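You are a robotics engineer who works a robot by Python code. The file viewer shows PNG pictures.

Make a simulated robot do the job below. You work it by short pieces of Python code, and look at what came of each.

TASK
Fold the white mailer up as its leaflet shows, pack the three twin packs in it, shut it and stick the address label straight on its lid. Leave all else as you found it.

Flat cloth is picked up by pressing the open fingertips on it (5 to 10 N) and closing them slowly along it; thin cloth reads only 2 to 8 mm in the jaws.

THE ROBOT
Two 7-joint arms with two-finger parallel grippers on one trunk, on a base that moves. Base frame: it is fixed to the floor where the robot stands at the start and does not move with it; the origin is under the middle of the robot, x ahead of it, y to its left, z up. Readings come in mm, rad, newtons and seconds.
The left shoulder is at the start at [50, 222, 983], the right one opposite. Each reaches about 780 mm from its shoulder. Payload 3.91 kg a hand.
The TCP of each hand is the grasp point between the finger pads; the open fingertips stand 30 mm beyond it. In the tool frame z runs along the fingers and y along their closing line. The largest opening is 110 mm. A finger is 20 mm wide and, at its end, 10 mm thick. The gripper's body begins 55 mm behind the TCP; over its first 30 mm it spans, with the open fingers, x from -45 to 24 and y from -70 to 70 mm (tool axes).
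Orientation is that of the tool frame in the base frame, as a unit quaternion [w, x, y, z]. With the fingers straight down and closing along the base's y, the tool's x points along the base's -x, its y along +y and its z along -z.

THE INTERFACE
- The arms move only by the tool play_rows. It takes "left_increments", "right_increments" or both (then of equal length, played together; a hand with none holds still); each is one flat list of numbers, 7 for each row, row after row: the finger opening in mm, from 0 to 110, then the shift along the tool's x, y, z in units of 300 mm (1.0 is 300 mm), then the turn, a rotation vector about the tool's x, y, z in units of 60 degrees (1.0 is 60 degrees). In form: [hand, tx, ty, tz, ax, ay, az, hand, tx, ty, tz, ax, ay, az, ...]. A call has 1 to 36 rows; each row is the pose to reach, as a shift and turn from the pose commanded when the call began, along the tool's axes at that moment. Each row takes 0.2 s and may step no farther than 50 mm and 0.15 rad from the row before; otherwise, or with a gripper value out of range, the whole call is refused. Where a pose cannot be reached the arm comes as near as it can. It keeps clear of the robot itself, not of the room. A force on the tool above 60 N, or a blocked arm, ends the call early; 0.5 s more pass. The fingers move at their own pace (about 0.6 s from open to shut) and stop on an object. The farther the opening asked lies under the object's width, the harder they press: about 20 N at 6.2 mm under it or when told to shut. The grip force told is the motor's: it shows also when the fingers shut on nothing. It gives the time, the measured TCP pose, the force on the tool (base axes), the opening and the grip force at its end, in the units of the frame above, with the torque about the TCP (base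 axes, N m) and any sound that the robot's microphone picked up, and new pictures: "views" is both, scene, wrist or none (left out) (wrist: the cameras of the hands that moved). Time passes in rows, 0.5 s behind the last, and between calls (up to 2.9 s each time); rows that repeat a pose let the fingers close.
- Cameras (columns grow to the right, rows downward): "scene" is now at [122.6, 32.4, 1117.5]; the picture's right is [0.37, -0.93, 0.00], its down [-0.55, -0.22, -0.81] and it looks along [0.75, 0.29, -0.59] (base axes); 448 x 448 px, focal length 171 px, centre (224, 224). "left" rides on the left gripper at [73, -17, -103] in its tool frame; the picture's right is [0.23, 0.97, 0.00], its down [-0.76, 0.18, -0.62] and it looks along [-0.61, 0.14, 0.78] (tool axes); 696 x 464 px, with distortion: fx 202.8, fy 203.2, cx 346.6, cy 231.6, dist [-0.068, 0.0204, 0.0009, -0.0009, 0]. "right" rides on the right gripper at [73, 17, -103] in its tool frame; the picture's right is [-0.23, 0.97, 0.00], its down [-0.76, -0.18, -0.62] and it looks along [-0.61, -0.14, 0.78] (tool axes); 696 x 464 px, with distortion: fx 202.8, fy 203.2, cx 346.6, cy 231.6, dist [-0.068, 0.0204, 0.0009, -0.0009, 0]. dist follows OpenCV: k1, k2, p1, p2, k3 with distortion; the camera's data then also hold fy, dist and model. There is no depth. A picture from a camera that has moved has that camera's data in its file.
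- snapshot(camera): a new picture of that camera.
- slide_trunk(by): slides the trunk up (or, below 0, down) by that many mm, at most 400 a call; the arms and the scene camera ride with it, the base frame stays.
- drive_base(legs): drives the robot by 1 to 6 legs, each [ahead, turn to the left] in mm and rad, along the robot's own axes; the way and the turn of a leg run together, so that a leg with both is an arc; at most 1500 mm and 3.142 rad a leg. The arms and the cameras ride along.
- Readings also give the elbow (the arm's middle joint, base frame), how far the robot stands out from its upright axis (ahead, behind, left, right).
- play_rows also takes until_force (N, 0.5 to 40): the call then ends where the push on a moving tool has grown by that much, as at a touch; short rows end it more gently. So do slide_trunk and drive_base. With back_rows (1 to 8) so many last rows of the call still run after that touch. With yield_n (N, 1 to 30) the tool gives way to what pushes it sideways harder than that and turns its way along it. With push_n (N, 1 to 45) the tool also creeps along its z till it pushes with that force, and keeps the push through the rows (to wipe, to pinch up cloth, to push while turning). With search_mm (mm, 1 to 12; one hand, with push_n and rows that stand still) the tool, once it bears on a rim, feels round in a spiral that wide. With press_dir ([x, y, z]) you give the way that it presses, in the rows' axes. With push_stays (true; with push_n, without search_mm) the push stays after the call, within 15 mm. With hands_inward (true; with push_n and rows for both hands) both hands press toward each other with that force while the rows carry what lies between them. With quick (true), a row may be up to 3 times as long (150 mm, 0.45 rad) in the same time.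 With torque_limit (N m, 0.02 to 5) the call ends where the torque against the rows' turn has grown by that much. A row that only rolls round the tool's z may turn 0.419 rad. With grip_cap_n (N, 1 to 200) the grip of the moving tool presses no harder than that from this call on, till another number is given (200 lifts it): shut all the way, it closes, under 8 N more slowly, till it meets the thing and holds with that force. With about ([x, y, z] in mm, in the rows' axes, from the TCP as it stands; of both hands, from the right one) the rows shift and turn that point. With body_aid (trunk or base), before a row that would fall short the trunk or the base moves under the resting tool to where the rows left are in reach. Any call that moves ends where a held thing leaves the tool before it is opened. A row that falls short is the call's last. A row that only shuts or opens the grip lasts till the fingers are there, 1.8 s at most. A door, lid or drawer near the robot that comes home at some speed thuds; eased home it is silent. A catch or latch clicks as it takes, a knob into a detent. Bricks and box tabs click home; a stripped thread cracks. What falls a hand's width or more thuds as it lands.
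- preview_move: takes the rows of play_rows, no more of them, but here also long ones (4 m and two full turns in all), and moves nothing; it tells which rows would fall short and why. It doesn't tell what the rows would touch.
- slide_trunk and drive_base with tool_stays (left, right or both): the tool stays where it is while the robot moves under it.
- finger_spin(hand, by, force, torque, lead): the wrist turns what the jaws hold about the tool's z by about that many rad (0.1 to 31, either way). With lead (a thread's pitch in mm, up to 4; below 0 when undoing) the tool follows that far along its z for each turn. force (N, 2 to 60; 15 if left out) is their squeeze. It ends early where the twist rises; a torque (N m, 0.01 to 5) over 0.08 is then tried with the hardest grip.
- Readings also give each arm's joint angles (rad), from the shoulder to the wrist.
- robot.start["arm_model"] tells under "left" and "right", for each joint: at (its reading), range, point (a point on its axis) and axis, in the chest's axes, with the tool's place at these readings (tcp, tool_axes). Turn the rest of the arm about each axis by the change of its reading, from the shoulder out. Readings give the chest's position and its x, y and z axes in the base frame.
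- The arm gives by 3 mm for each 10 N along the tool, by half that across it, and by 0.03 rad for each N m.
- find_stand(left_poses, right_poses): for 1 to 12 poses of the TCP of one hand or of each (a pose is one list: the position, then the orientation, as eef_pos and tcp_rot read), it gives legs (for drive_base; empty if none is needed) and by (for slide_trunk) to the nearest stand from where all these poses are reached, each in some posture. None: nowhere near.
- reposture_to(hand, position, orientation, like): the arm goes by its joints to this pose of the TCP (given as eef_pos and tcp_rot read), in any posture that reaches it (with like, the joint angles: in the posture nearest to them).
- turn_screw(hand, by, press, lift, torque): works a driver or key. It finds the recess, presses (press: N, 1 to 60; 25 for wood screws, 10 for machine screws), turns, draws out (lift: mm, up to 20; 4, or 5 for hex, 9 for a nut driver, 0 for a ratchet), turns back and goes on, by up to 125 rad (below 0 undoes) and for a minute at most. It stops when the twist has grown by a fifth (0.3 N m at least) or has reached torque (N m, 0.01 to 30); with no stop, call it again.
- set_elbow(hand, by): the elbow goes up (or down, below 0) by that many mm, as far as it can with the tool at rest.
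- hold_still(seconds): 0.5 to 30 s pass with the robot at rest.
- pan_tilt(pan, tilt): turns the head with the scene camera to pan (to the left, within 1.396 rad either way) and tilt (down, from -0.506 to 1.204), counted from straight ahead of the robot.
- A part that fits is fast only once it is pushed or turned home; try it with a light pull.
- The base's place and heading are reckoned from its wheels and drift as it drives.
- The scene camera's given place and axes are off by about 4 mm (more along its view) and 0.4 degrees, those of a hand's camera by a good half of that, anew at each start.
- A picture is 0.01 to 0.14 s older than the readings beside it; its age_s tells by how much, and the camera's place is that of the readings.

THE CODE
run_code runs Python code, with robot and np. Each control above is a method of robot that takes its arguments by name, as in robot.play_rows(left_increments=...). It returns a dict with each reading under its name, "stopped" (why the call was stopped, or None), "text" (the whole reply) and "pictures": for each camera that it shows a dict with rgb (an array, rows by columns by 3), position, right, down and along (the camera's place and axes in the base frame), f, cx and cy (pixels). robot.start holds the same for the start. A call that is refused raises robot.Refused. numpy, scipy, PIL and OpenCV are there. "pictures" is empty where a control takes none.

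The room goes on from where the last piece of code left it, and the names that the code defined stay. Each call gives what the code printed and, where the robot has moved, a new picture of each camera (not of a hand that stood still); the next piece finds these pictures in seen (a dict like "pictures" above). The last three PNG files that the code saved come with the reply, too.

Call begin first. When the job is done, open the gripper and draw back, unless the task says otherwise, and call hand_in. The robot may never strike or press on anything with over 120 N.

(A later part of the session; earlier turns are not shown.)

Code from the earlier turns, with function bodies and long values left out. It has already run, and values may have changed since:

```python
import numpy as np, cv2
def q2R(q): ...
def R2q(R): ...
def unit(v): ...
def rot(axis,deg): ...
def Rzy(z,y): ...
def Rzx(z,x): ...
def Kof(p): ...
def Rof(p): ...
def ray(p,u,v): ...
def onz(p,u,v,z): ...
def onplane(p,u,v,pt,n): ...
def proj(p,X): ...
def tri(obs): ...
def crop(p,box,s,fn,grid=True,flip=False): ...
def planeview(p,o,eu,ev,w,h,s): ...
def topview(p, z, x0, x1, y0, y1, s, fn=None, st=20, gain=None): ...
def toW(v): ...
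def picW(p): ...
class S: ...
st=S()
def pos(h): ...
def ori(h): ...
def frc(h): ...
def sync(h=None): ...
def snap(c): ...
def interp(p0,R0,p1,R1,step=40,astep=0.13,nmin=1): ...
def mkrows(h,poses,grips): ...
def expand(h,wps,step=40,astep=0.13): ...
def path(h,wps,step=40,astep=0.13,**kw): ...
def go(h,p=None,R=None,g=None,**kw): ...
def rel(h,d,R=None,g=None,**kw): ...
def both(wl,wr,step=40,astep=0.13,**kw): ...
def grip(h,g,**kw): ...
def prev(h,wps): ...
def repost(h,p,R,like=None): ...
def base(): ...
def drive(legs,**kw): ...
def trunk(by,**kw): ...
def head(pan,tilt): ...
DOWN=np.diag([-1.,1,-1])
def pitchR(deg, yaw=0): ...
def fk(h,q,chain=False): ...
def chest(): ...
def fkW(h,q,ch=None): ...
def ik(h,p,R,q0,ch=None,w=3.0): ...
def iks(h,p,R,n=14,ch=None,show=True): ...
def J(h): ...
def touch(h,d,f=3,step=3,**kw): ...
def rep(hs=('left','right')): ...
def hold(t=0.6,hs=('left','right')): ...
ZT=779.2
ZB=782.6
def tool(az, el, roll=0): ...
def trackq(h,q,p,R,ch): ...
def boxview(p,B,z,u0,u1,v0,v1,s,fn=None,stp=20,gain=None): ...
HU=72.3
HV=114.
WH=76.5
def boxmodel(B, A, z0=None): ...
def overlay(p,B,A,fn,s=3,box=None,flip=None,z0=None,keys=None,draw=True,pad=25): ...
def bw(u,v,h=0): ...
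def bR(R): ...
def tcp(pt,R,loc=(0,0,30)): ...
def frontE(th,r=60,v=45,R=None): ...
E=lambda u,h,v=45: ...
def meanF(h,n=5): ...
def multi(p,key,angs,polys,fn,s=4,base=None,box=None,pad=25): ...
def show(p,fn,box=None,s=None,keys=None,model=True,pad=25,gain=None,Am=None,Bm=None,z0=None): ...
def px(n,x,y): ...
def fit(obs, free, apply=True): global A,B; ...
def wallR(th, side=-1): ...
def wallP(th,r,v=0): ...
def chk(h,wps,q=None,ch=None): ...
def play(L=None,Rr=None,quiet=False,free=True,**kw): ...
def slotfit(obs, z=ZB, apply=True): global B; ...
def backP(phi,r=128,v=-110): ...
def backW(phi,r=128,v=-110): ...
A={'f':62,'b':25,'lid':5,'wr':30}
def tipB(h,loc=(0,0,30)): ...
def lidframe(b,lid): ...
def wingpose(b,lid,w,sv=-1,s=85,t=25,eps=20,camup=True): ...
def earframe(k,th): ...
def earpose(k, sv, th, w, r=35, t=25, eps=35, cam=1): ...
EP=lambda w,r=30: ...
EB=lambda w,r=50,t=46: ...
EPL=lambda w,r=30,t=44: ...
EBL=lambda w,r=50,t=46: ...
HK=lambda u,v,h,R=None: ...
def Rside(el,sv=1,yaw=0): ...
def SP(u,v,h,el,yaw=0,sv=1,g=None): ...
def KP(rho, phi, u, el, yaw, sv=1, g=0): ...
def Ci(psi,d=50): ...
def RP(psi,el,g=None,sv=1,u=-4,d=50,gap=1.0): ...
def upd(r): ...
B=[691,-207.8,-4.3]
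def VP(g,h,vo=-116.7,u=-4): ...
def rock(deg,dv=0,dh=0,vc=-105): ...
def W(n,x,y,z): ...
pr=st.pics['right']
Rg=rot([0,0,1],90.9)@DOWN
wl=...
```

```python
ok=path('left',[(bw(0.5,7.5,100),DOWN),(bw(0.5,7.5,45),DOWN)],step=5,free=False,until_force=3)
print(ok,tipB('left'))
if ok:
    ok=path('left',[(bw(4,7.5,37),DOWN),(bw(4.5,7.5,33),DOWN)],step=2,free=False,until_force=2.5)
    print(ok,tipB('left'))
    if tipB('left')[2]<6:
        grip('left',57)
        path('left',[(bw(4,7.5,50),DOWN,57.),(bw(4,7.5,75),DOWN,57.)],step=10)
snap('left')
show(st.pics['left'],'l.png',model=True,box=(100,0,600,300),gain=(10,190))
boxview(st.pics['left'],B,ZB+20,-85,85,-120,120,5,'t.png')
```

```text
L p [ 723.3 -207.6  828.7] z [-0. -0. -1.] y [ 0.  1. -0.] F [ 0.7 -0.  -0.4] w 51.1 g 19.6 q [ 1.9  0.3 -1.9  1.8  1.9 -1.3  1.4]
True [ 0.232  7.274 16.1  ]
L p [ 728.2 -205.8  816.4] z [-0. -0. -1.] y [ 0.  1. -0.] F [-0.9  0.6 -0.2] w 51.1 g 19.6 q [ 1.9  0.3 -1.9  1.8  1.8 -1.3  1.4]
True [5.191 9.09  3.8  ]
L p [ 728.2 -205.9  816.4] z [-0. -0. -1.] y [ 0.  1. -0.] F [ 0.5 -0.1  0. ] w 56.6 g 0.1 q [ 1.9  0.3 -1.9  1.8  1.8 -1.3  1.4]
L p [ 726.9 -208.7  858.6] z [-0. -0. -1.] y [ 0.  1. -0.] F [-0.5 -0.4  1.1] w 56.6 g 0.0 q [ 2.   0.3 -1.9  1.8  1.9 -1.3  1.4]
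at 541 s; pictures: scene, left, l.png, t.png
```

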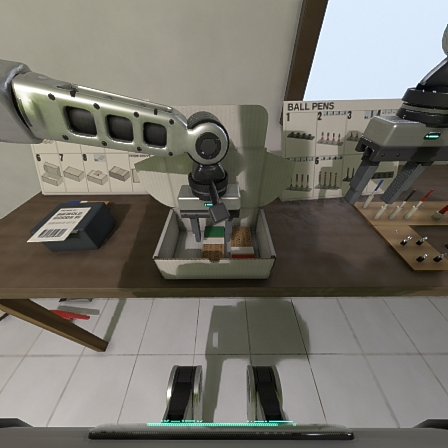

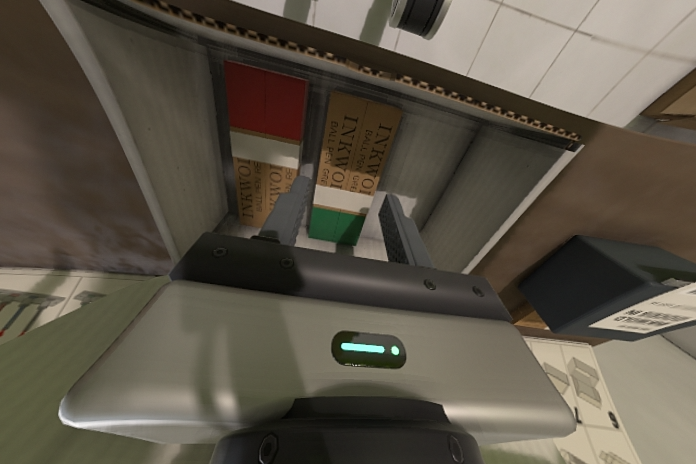

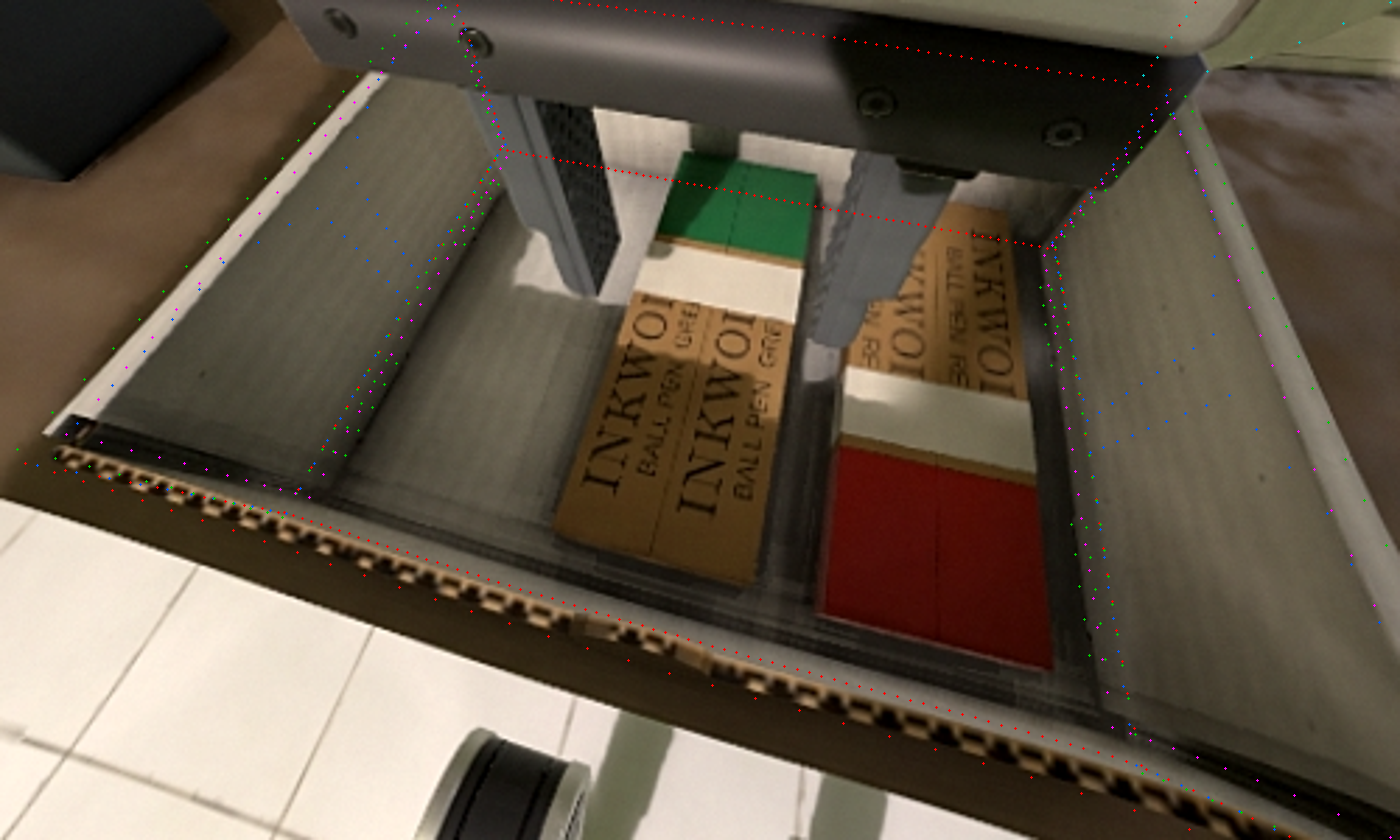

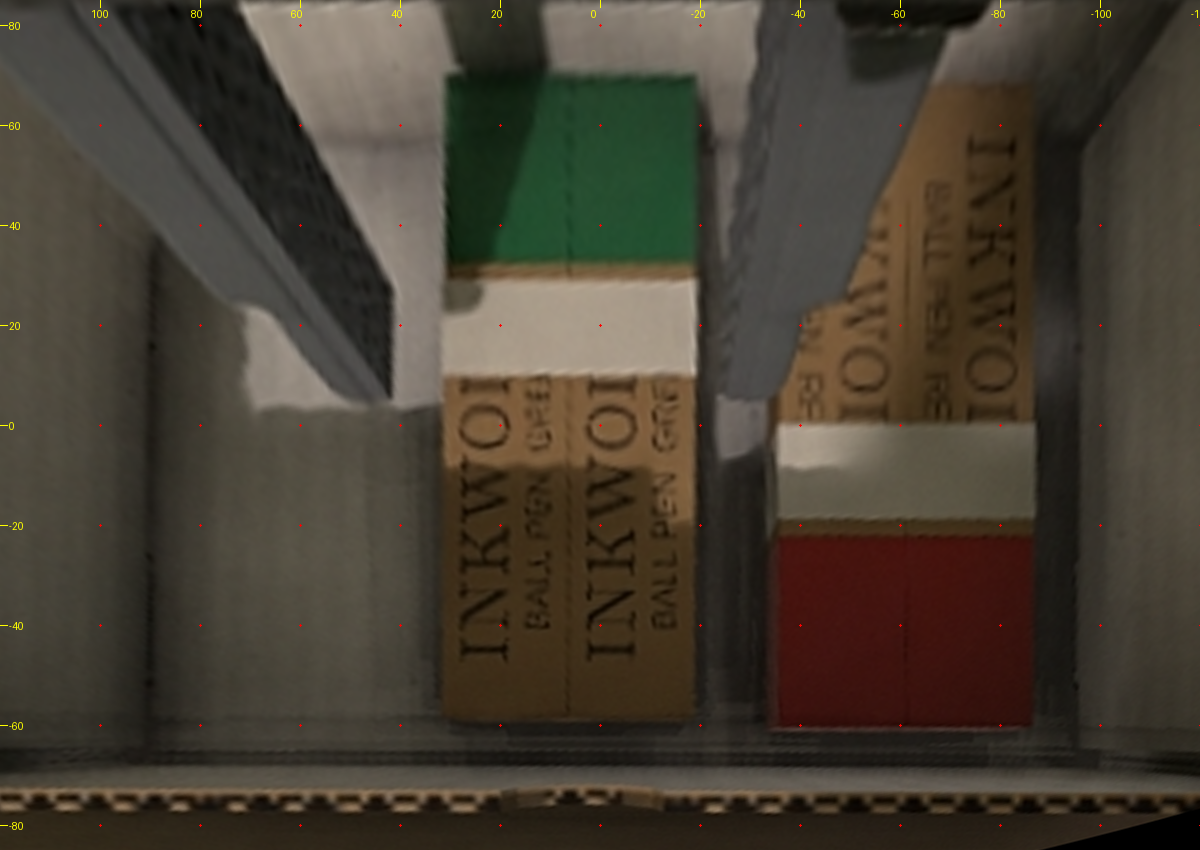

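```python
path('left',[(bw(5,50,70),DOWN,0.)],step=12)
path('left',[(bw(5.5,50,37),DOWN,0.)],step=8,until_force=4)
path('left',[(bw(5.5,27.5,37),DOWN,0.)],step=3,until_force=4,free=False)
path('left',[(bw(5.5,38,39),DOWN,0.),(bw(2,38,90),DOWN,0.)],step=10)
snap('left'); boxview(st.pics['left'],B,ZB+20,-85,85,-120,120,4,'t.png')
Rbl=rot([0,0,1],88)@DOWN
wl=[(bw(-10,45,140),DOWN,74.),([690,-60,935],rot([0,0,1],10)@DOWN),([740,80,935],rot([0,0,1],40)@DOWN),([840,200,930],rot([0,0,1],75)@DOWN),([893,225,915],Rbl)]
chk('left',wl)
path('left',wl,step=25,astep=0.1)
snap('left')
topview(st.pics['left'],ZT+20,800,1000,100,320,4,'t2.png')
```

```text
L p [ 726.5 -165.   852.5] z [ 0.  0. -1.] y [-0.  1.  0.] F [-1.5 -0.1  0.4] w 0.0 g 15.8 q [ 2.   0.5 -1.9  1.9  1.9 -1.3  1.3]
L p [ 729.9 -164.2  820.3] z [-0.  0. -1.] y [-0.  1.  0.] F [0.5 0.2 0.4] w 0.0 g 15.7 q [ 1.9  0.5 -1.9  1.9  1.8 -1.3  1.4]
L p [ 728.9 -187.1  817.9] z [-0.  0. -1.] y [-0.  1.  0.] F [-0.4  0.7  0.5] w 0.0 g 15.4 q [ 1.9  0.4 -1.9  1.9  1.8 -1.3  1.4]
L p [ 725.1 -177.5  871.3] z [ 0.  0. -1.] y [-0.  1.  0.] F [-0.7 -0.6 -0.6] w 0.0 g 16.0 q [ 2.   0.4 -1.9  1.9  1.9 -1.4  1.4]
   [ 713. -170.  923.] [ 2.   0.5 -1.6  1.9  2.  -1.6  1.4] err 0.0 m 0.43 elb [ 643.  110. 1104.] wr [ 713. -170. 1113.]
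   [690. -60. 935.] [ 2.1  0.9 -1.7  2.1  2.  -1.7  1.4] err 0.0 m 0.35 elb [ 578.  204. 1092.] wr [ 690.  -60. 1125.]
   [740.  80. 935.] [ 2.   1.1 -1.7  1.9  1.8 -1.8  1.4] err 0.0 m 0.21 elb [ 520.  254. 1056.] wr [ 740.   80. 1125.]
   [840. 200. 930.] [ 1.9  1.  -1.7  1.2  1.7 -1.8  1.5] err 0.0 m 0.21 elb [ 560.  230. 1056.] wr [ 840.  200. 1120.]
   [893. 225. 915.] [ 1.8  0.8 -1.6  0.7  1.6 -1.8  1.5] err 0.0 m 0.23 elb [ 613.  185. 1048.] wr [ 893.  225. 1105.]
L p [893.8 226.5 911.8] z [ 0. -0. -1.] y [-1.    0.03 -0.  ] F [0.8 0.1 0.5] w 74.2 g 0.1 q [ 1.9  0.7 -2.   0.7  1.9 -1.7  1.4]
at 553 s; pictures: scene, left, t.png, t2.png
```

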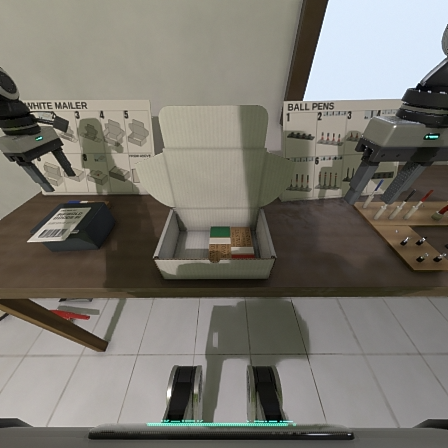

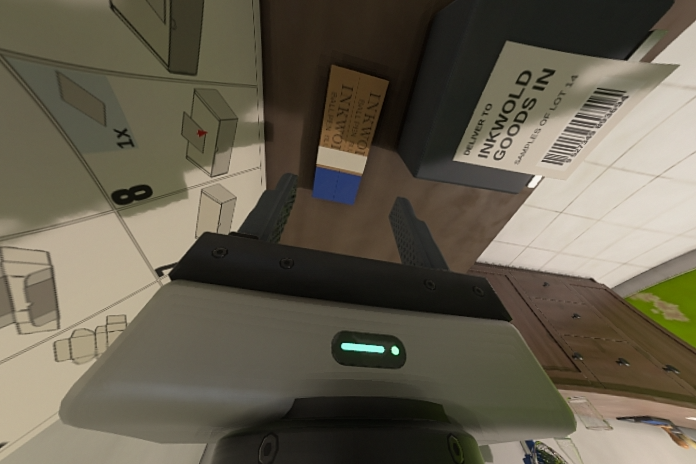

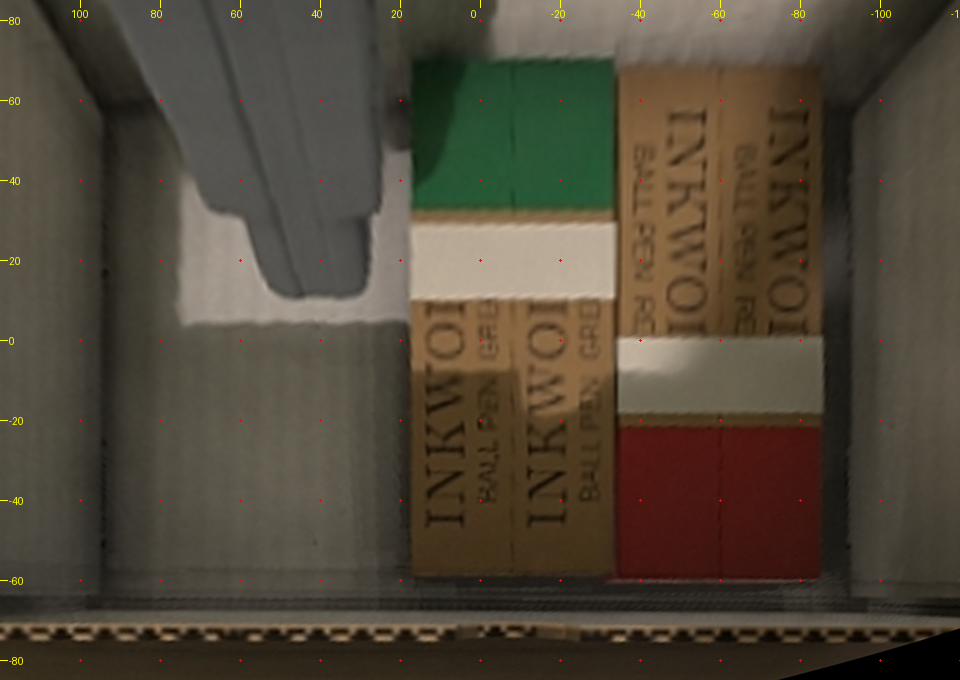

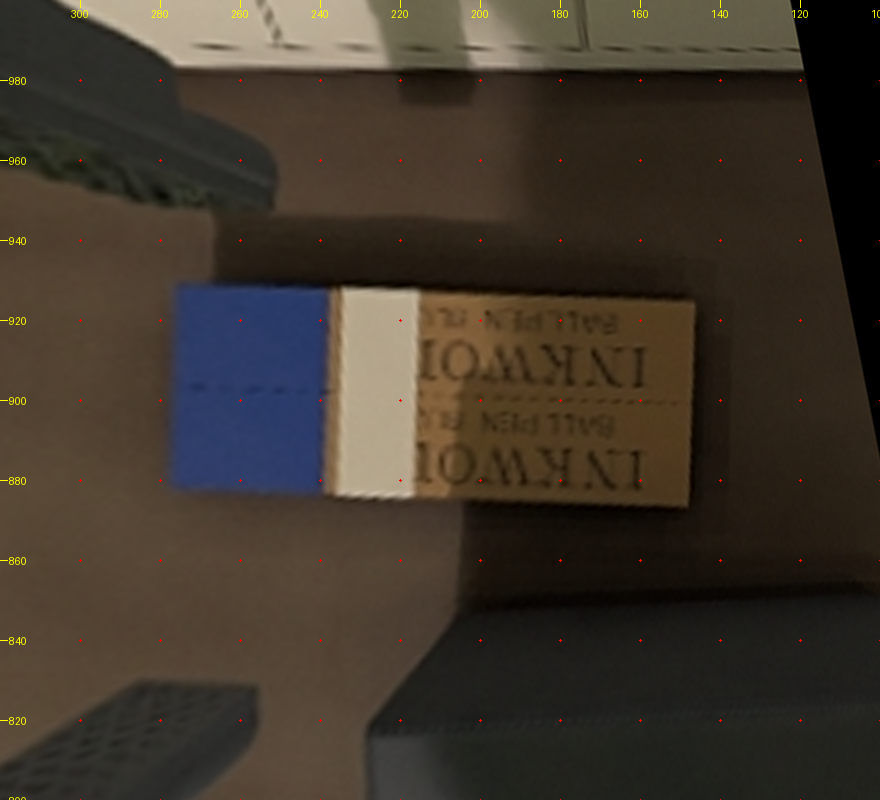

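```python
path('left',[([901,213,880],Rbl,66.)],step=12)
ok=path('left',[([901,213,845],Rbl,66.)],step=5,until_force=4)
snap('left'); topview(st.pics['left'],ZT+20,820,980,130,300,4,'t2.png')
print(ok)
```

```text
L p [900.8 212.3 881.3] z [ 0. -0. -1.] y [-1.    0.03 -0.  ] F [ 0.4  0.4 -0.2] w 65.4 g 0.0 q [ 1.9  0.7 -2.   0.7  1.9 -1.6  1.5]
L p [901.7 212.9 844. ] z [ 0. -0. -1.] y [-1.    0.04 -0.  ] F [ 0.7  0.2 -0.4] w 65.4 g 0.0 q [ 1.8  0.8 -2.1  0.8  1.9 -1.5  1.5]
True
at 556 s; pictures: scene, left, t2.png
```

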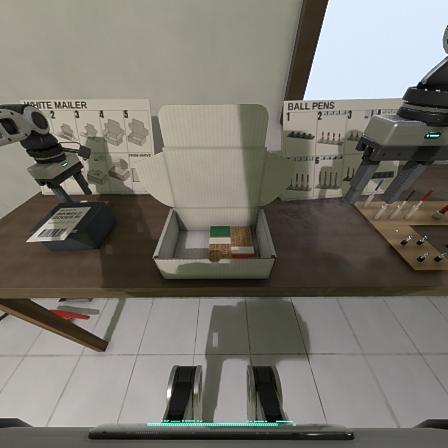

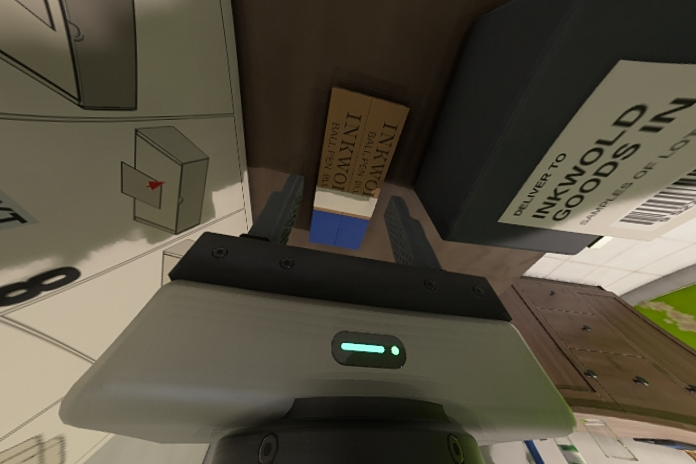

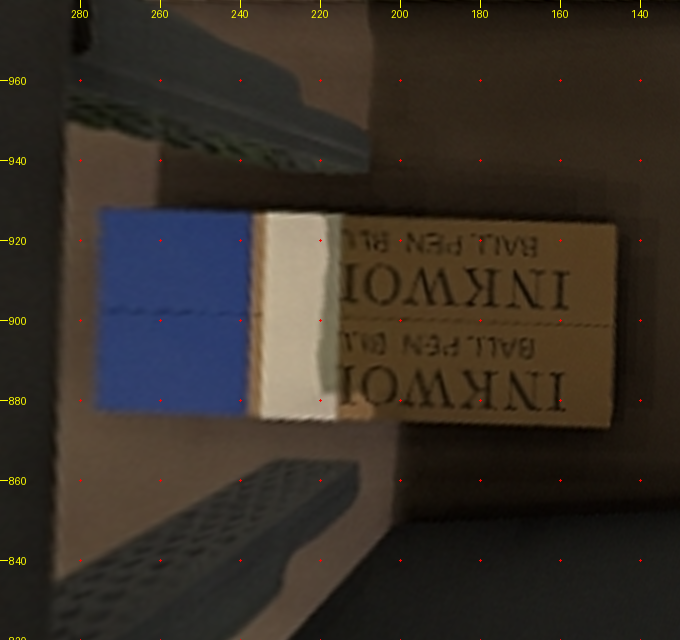

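```python
ok=path('left',[([900.5,211.5,813.5],Rbl,66.)],step=5,until_force=4)
if ok:
    grip('left',0); print(pos('left'))
    path('left',[([900.5,211.5,860],Rbl),([895,210,935],Rbl)],step=15,free=False)
    wl=[([820,170,940],rot([0,0,1],65)@DOWN),([735,60,940],rot([0,0,1],35)@DOWN),([690,-60,935],rot([0,0,1],8)@DOWN),(bw(-15,57,140),DOWN),(bw(0,57,125),DOWN)]
    path('left',wl,step=22,astep=0.09)
snap('left');snap('scene')
show(st.pics['left'],'l.png',model=True,box=(100,0,600,300),gain=(10,190))
```

```text
L p [900.5 212.3 814.7] z [ 0. -0. -1.] y [-1.    0.04 -0.  ] F [ 0.3  0.2 -0.5] w 65.4 g 0.0 q [ 1.8  0.8 -2.1  0.8  1.9 -1.4  1.5]
L p [900.3 212.2 814.4] z [ 0.  0. -1.] y [-1.    0.03 -0.  ] F [ 0.2 -0.2 -0.4] w 51.4 g 19.8 q [ 1.8  0.8 -2.1  0.8  1.9 -1.4  1.5]
[900.325 212.214 814.4  ]
L p [893.6 209.1 935.2] z [ 0.  0. -1.] y [-1.    0.03 -0.  ] F [-0.2 -0.4 -0.7] w 51.4 g 19.8 q [ 2.   0.7 -2.   0.7  1.9 -1.7  1.5]
L p [ 723.2 -158.   905.1] z [-0.  0. -1.] y [-0.  1.  0.] F [ 0.2 -0.4 -0.1] w 51.4 g 20.0 q [ 2.1  0.5 -1.8  1.9  2.  -1.4  1.3]
at 567 s; pictures: scene, left, l.png
```

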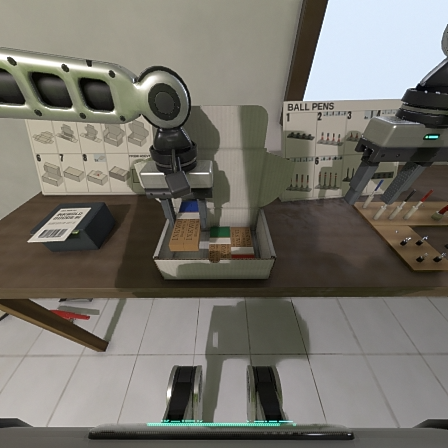

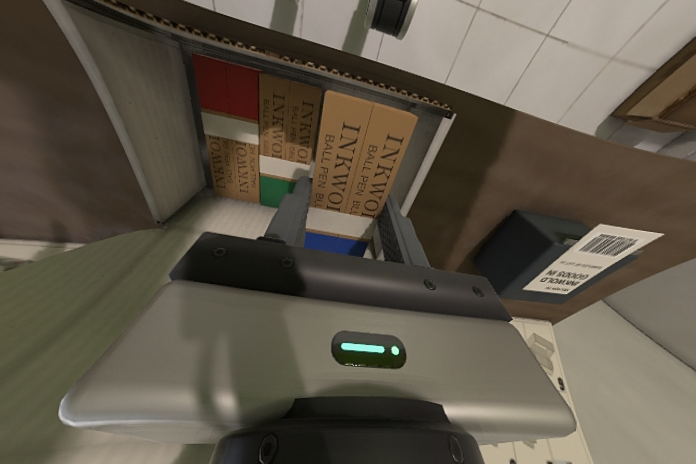

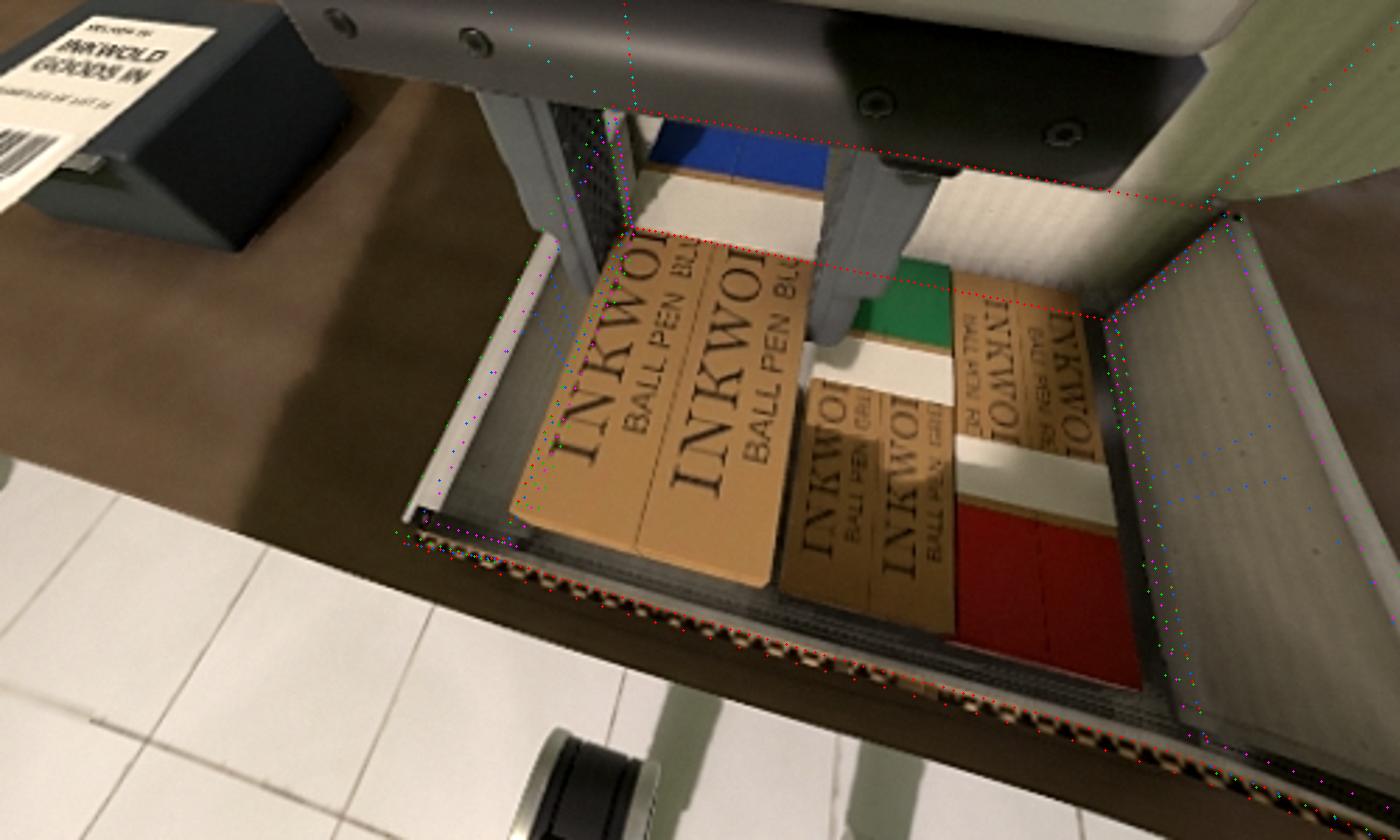

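```python
ok=path('left',[(bw(1.5,57,100),DOWN),(bw(1.5,57,45),DOWN)],step=5,free=False,until_force=3)
print(ok,tipB('left'))
if ok:
    ok=path('left',[(bw(4,57,38),DOWN),(bw(4.5,57,33.5),DOWN)],step=2,free=False,until_force=2.5)
    print(ok,tipB('left'))
    if tipB('left')[2]<7:
        grip('left',56.5)
        path('left',[(bw(4,57,50),DOWN,56.5),(bw(3,56,100),DOWN,56.5),(bw(0,20,135),DOWN,56.5)],step=10)
snap('left')
show(st.pics['left'],'l.png',model=True,box=(100,0,600,300),gain=(10,190))
boxview(st.pics['left'],B,ZB+20,-85,85,-120,120,5,'t.png')
```

```text
L p [ 723.7 -158.8  826.8] z [-0.  0. -1.] y [-0.01  1.    0.  ] F [-0.1 -0.7 -0.6] w 51.4 g 19.9 q [ 2.   0.5 -1.9  1.9  1.9 -1.3  1.4]
True [ 0.647 56.248 14.2  ]
L p [ 726.6 -156.9  817.3] z [-0.  0. -1.] y [-0.01  1.    0.  ] F [-0.   0.3 -0.1] w 51.4 g 20.0 q [ 2.   0.5 -2.   1.9  1.8 -1.3  1.4]
   >> stopped in row 7 (left hand): the force on the tool changed by as much as was asked; the commanded pose now lies on the row's line, as far along as the tool got
False [ 3.517 58.082  4.7  ]
L p [ 726.6 -156.9  817.3] z [-0.  0. -1.] y [0. 1. 0.] F [-0.1 -0.1 -1. ] w 56.7 g 0.0 q [ 2.   0.5 -2.   1.9  1.8 -1.3  1.3]
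L p [ 723.2 -195.9  917.5] z [-0.  0. -1.] y [0. 1. 0.] F [ 0.7 -0.1 -0.1] w 56.7 g 0.1 q [ 2.1  0.4 -1.8  1.8  2.  -1.4  1.3]
at 577 s; pictures: scene, left, l.png, t.png
```

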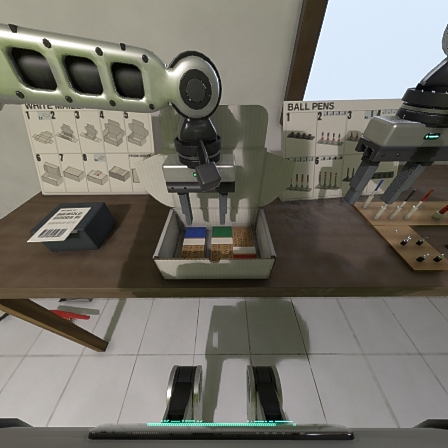

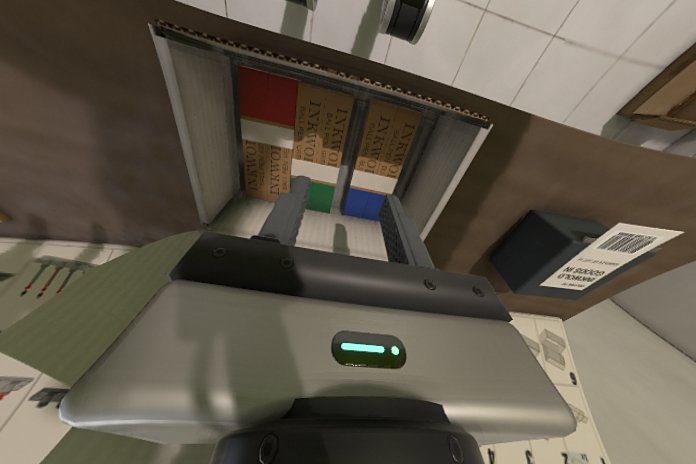

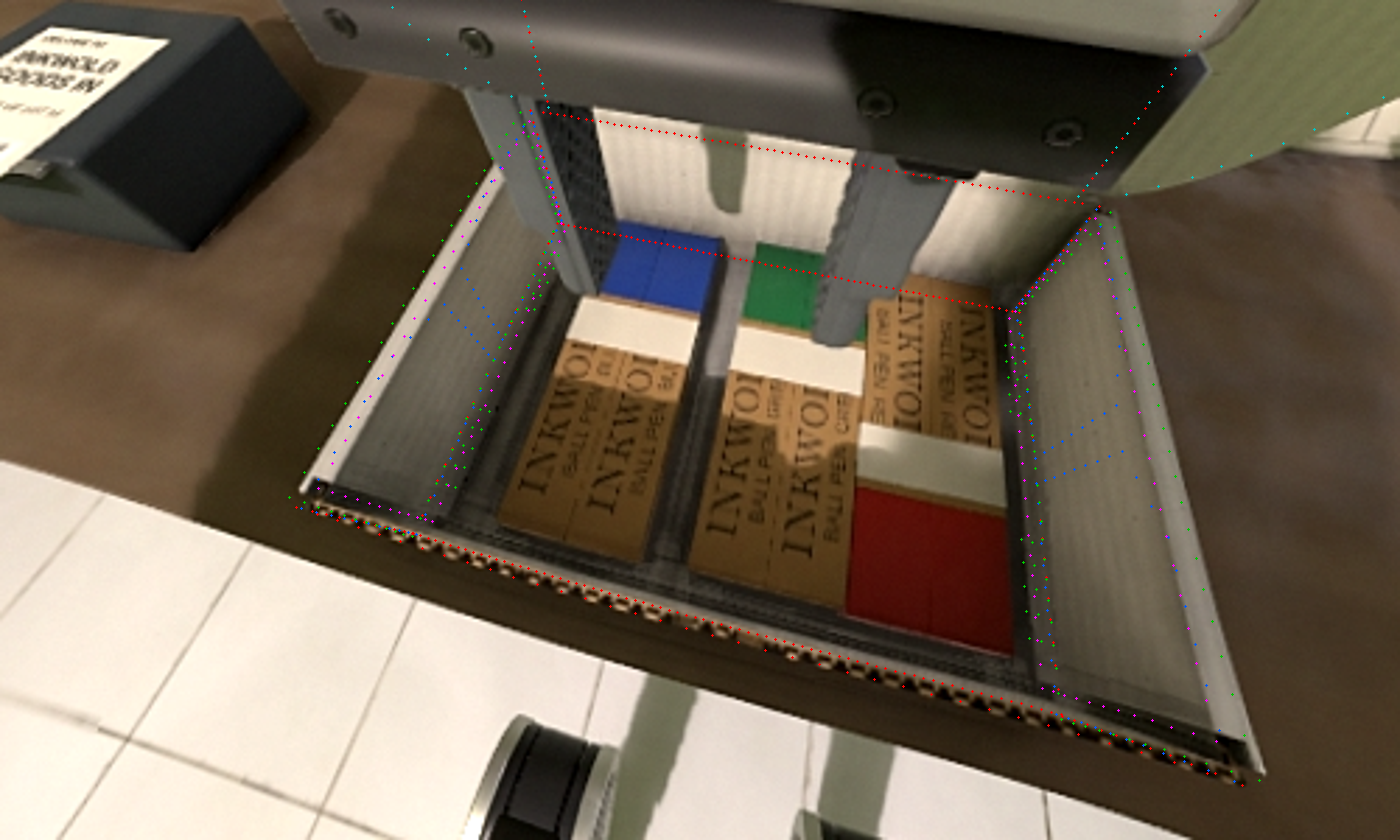

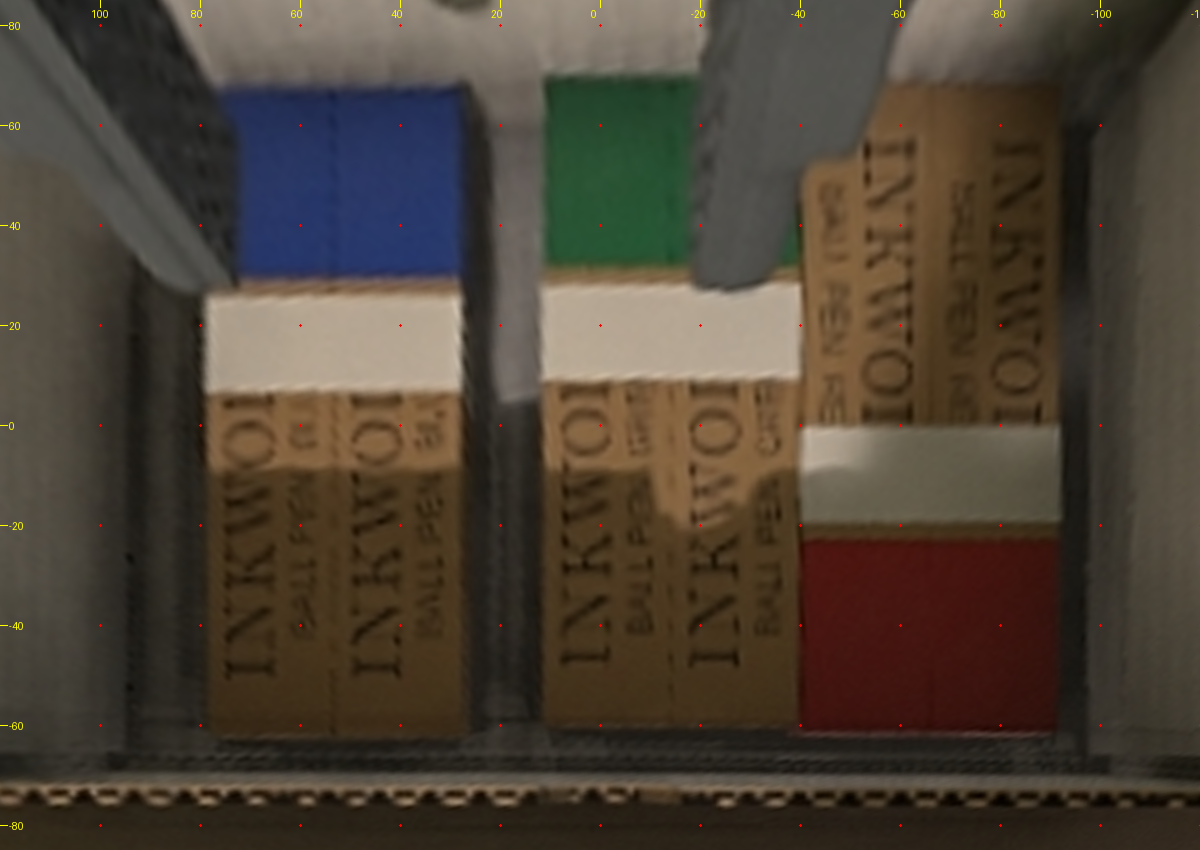

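```python
path('left',[(bw(-30,10,150),DOWN,40.)],step=20)
drive([[-100,0]])
path('left',[(bw(-5,15,160),DOWN,100.)],step=25)
snap('left');snap('scene')
boxview(st.pics['left'],B,ZB+76.5,-90,90,-135,135,5,'t.png')
show(st.pics['scene'],'s.png',model=True)
M=boxmodel(B,dict(A,b=90,lid=0,wl=0,wr=0,t=0))
print(type(M), M.keys() if hasattr(M,'keys') else len(M))
Rb=rot([0,0,1],B[2])
for k in M:
    if k in('wl','lid','t'):
        print(k,((np.array(M[k])-[B[0],B[1],ZB])@Rb).round(1).tolist())
print(HU,HV,WH,A)
```

```text
L p [ 694.3 -205.5  932.5] z [ 0.  0. -1.] y [0. 1. 0.] F [ 0.3 -0.7 -0.5] w 40.6 g 0.1 q [ 2.1  0.4 -1.8  1.9  2.1 -1.5  1.4]
base [ 233.211 -229.781   -0.006  994.2  ] None
L p [ 718.5 -200.7  944. ] z [-0. -0. -1.] y [ 0.  1. -0.] F [ 0.7  0.8 -0.4] w 99.9 g 0.1 q [ 2.   0.2 -1.8  1.3  2.  -1.6  1. ]
<class 'dict'> dict_keys(['base', 'slot11', 'slot1-1', 'slot-11', 'slot-1-1', 'f', 'efl', 'efr', 'b', 'ebl', 'ebr', 'lid', 'wl', 'wr', 't', 'sl', 'il', 'sr', 'ir'])
lid [[72.3, -102.0, 74.9], [72.3, -102.0, 216.9], [72.3, 102.0, 216.9], [72.3, 102.0, 74.9]]
wl [[72.3, 102.0, 77.9], [72.3, 118.0, 80.9], [72.3, 135.0, 91.9], [72.3, 153.0, 109.9], [72.3, 170.5, 136.9], [72.3, 170.5, 186.9], [72.3, 102.0, 210.9]]
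t [[72.3, -98.0, 216.9], [72.3, -98.0, 271.9], [72.3, -92.0, 283.9], [72.3, -80.0, 287.9], [72.3, 80.0, 287.9], [72.3, 92.0, 283.9], [72.3, 98.0, 271.9], [72.3, 98.0, 216.9]]
72.3 114.0 76.5 {'f': 88, 'b': 87, 'lid': 0.4362279951039606, 'wr': -8, 'wl': 0, 'efr': 90, 'ebr': 90, 'efl': 90, 'ebl': 90, 'sl': 90, 'rl': 90, 'il': 90, 'sr': 90, 'rr': 90, 'ir': 90}
at 580 s; pictures: scene, right, left, t.png, s.png
```

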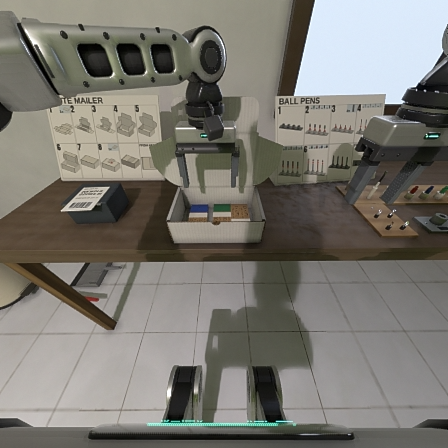

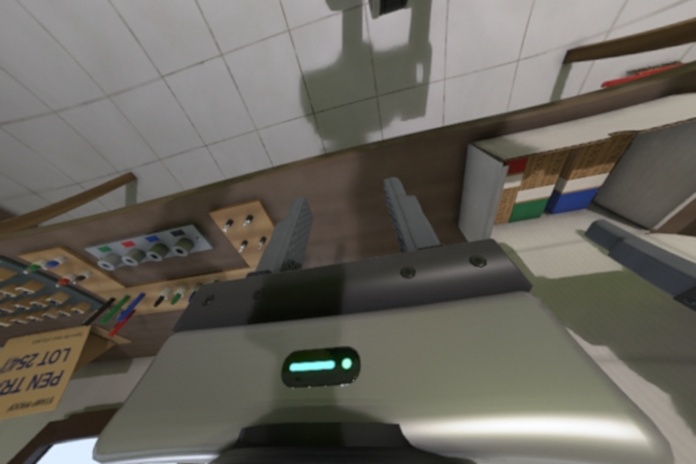

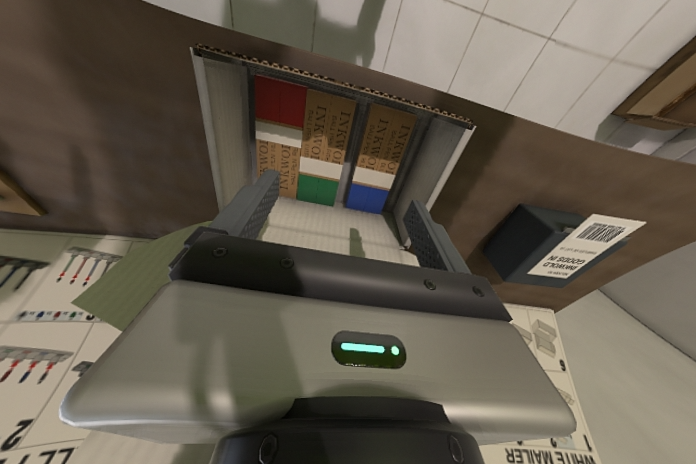

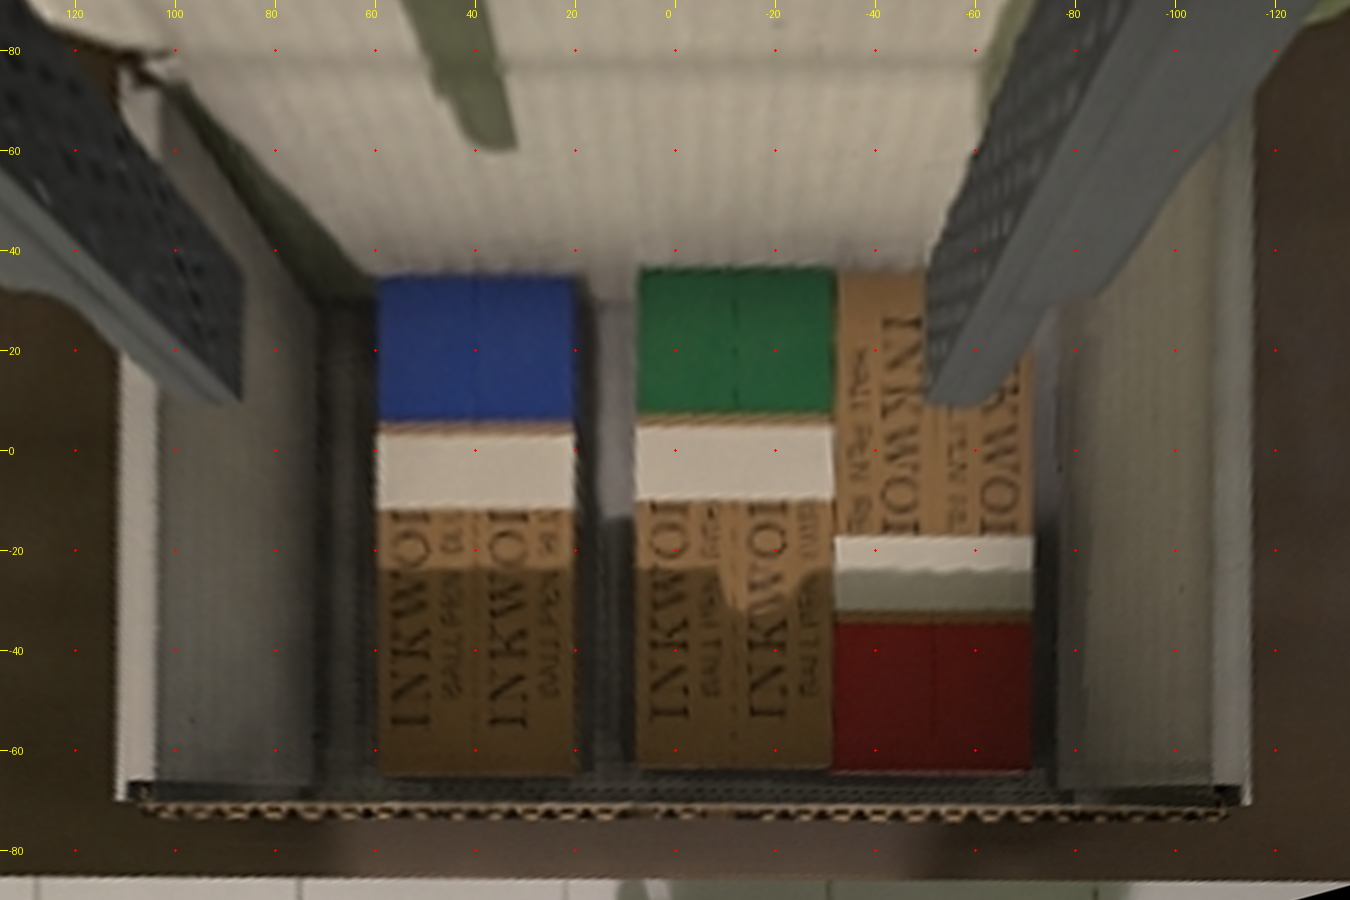

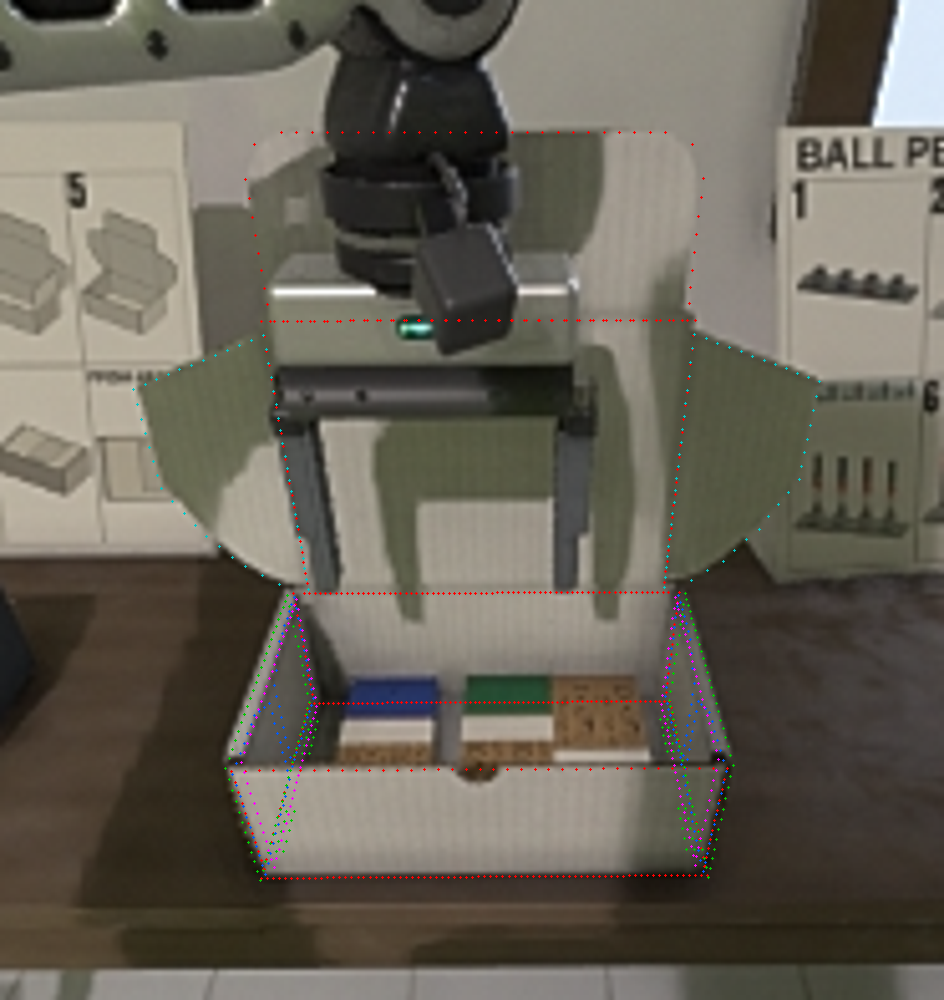

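```python
B[:]=[724.5,-217,-0.3]
def flappose(lid,tau,eps=45,r=25,v=55,sv=1,cam=1,back=0):
    c,d,n,Y=lidframe(A['b'],lid); t=np.radians(tau); f=d*np.cos(t)+n*np.sin(t); ep=np.radians(eps)
    z=-(f*np.cos(ep)+sv*Y*np.sin(ep)); x=cam*(sv*Y*np.cos(ep)-f*np.sin(ep)); R=Rzx(z,x)
    return (tcp(c+142*d+r*f+sv*v*Y,R)-z*back,R)
RH=bR(pitchR(45))
print('holder')
chk('right',[(tcp(bw(-90,-150,160),RH),RH),(tcp(bw(-28,-111.3,100),RH),RH),(tcp(bw(-28,-111.3,52),RH),RH)])
for cam in (1,-1):
    print('flap',cam)
    p0,R0=flappose(0,0,cam=cam,back=70)
    chk('left',[([690,-130,1000],DOWN),(p0+[-90,0,-20],R0),(p0,R0)]+[flappose(0,t,cam=cam) for t in (0,35,70,100)]+[flappose(35,60,cam=cam)])
```

```text
holder
   [ 613. -366.  964.] [ 2.1  0.8 -1.6  2.5  1.3 -1.6  1.6] err 0.0 m 0.06 elb [ 471. -654. 1108.] wr [ 478. -366. 1098.]
   [ 675. -328.  904.] [ 1.9  0.6 -1.7  2.3  1.  -1.5  1.7] err 0.0 m 0.14 elb [ 525. -615. 1063.] wr [ 540. -327. 1038.]
   [ 675. -328.  856.] [ 1.7  0.6 -1.7  2.3  0.8 -1.5  1.7] err 0.0 m 0.24 elb [ 533. -615. 1016.] wr [ 540. -327.  990.]
flap 1
   [ 690. -130. 1000.] [ 2.1  0.4 -1.7  1.5  2.  -1.7  1. ] err 0.0 m 0.26 elb [ 530.  103. 1132.] wr [ 690. -130. 1190.]
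   [ 724.  -92. 1075.] [ 1.7  0.7 -1.1  1.3  2.2 -1.7 -0.7] err 0.0 m 0.33 elb [ 529.  163. 1042.] wr [ 732.   43. 1209.]
   [ 814.  -92. 1095.] [ 1.9  0.2 -1.   0.3  1.9 -1.9 -1.1] err 0.0 m 0.09 elb [ 563.   41. 1100.] wr [ 822.   43. 1229.]
   [ 811. -141. 1045.] [ 1.7  0.3 -1.   0.7  2.  -1.7 -0.9] err 0.0 m 0.21 elb [ 572.   68. 1050.] wr [ 819.   -7. 1180.]
   [ 784. -141. 1038.] [ 1.5  0.6 -1.   1.5  1.7 -1.3 -0.9] err 0.0 m 0.47 elb [537. 159. 995.] wr [ 714.   -6. 1152.]
   [ 766. -141. 1017.] [ 1.2  0.8 -0.9  1.9  1.2 -0.8 -1. ] err 0.0 m 0.57 elb [494. 202. 936.] wr [ 643.   -6. 1070.]
   [ 763. -141.  994.] [ 0.9  0.9 -0.9  2.   0.7 -0.3 -1. ] err 0.0 m 0.48 elb [462. 211. 886.] wr [630.  -6. 977.]
   [ 680. -141.  976.] [ 0.7  1.  -0.7  2.4  0.5 -0.5 -0.8] err 0.0 m 0.15 elb [418. 232. 870.] wr [546.  -6. 971.]
flap -1
   [ 690. -130. 1000.] [ 2.1  0.4 -1.7  1.5  2.  -1.7  1. ] err 0.0 m 0.26 elb [ 530.  103. 1132.] wr [ 690. -130. 1190.]
   [ 724.  -92. 1075.] [ 1.8  0.7 -1.2  1.3  2.3 -1.6  2.4] err 0.0 m 0.19 elb [ 520.  170. 1060.] wr [ 732.   43. 1209.]
   [ 814.  -92. 1095.] [ 1.9  0.2 -1.   0.3  1.9 -1.9  2. ] err 0.0 m 0.09 elb [ 563.   41. 1100.] wr [ 822.   43. 1229.]
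   [ 811. -141. 1045.] [ 1.7  0.3 -1.1  0.7  2.  -1.7  2.2] err 0.0 m 0.22 elb [ 571.   70. 1054.] wr [ 819.   -7. 1179.]
   [ 784. -141. 1038.] [ 1.6  0.7 -1.   1.5  1.8 -1.2  2.2] err 0.0 m 0.5 elb [ 533.  164. 1006.] wr [ 714.   -6. 1152.]
   [ 766. -141. 1017.] [ 1.   0.6 -0.5  1.9  1.1 -1.1  1.9] err 0.0 m 0.57 elb [510. 145. 863.] wr [ 643.   -6. 1070.]
   [ 763. -141.  994.] [ 0.6  0.5 -0.3  2.   1.  -0.7  1.4] err 0.0 m 0.48 elb [457. 120. 783.] wr [630.  -6. 977.]
   [ 680. -141.  976.] [ 0.4  0.4 -0.2  2.4  0.9 -0.9  1.5] err 0.0 m 0.15 elb [407. 114. 749.] wr [546.  -5. 972.]
at 580 s; pictures: none, as the robot has not moved
```

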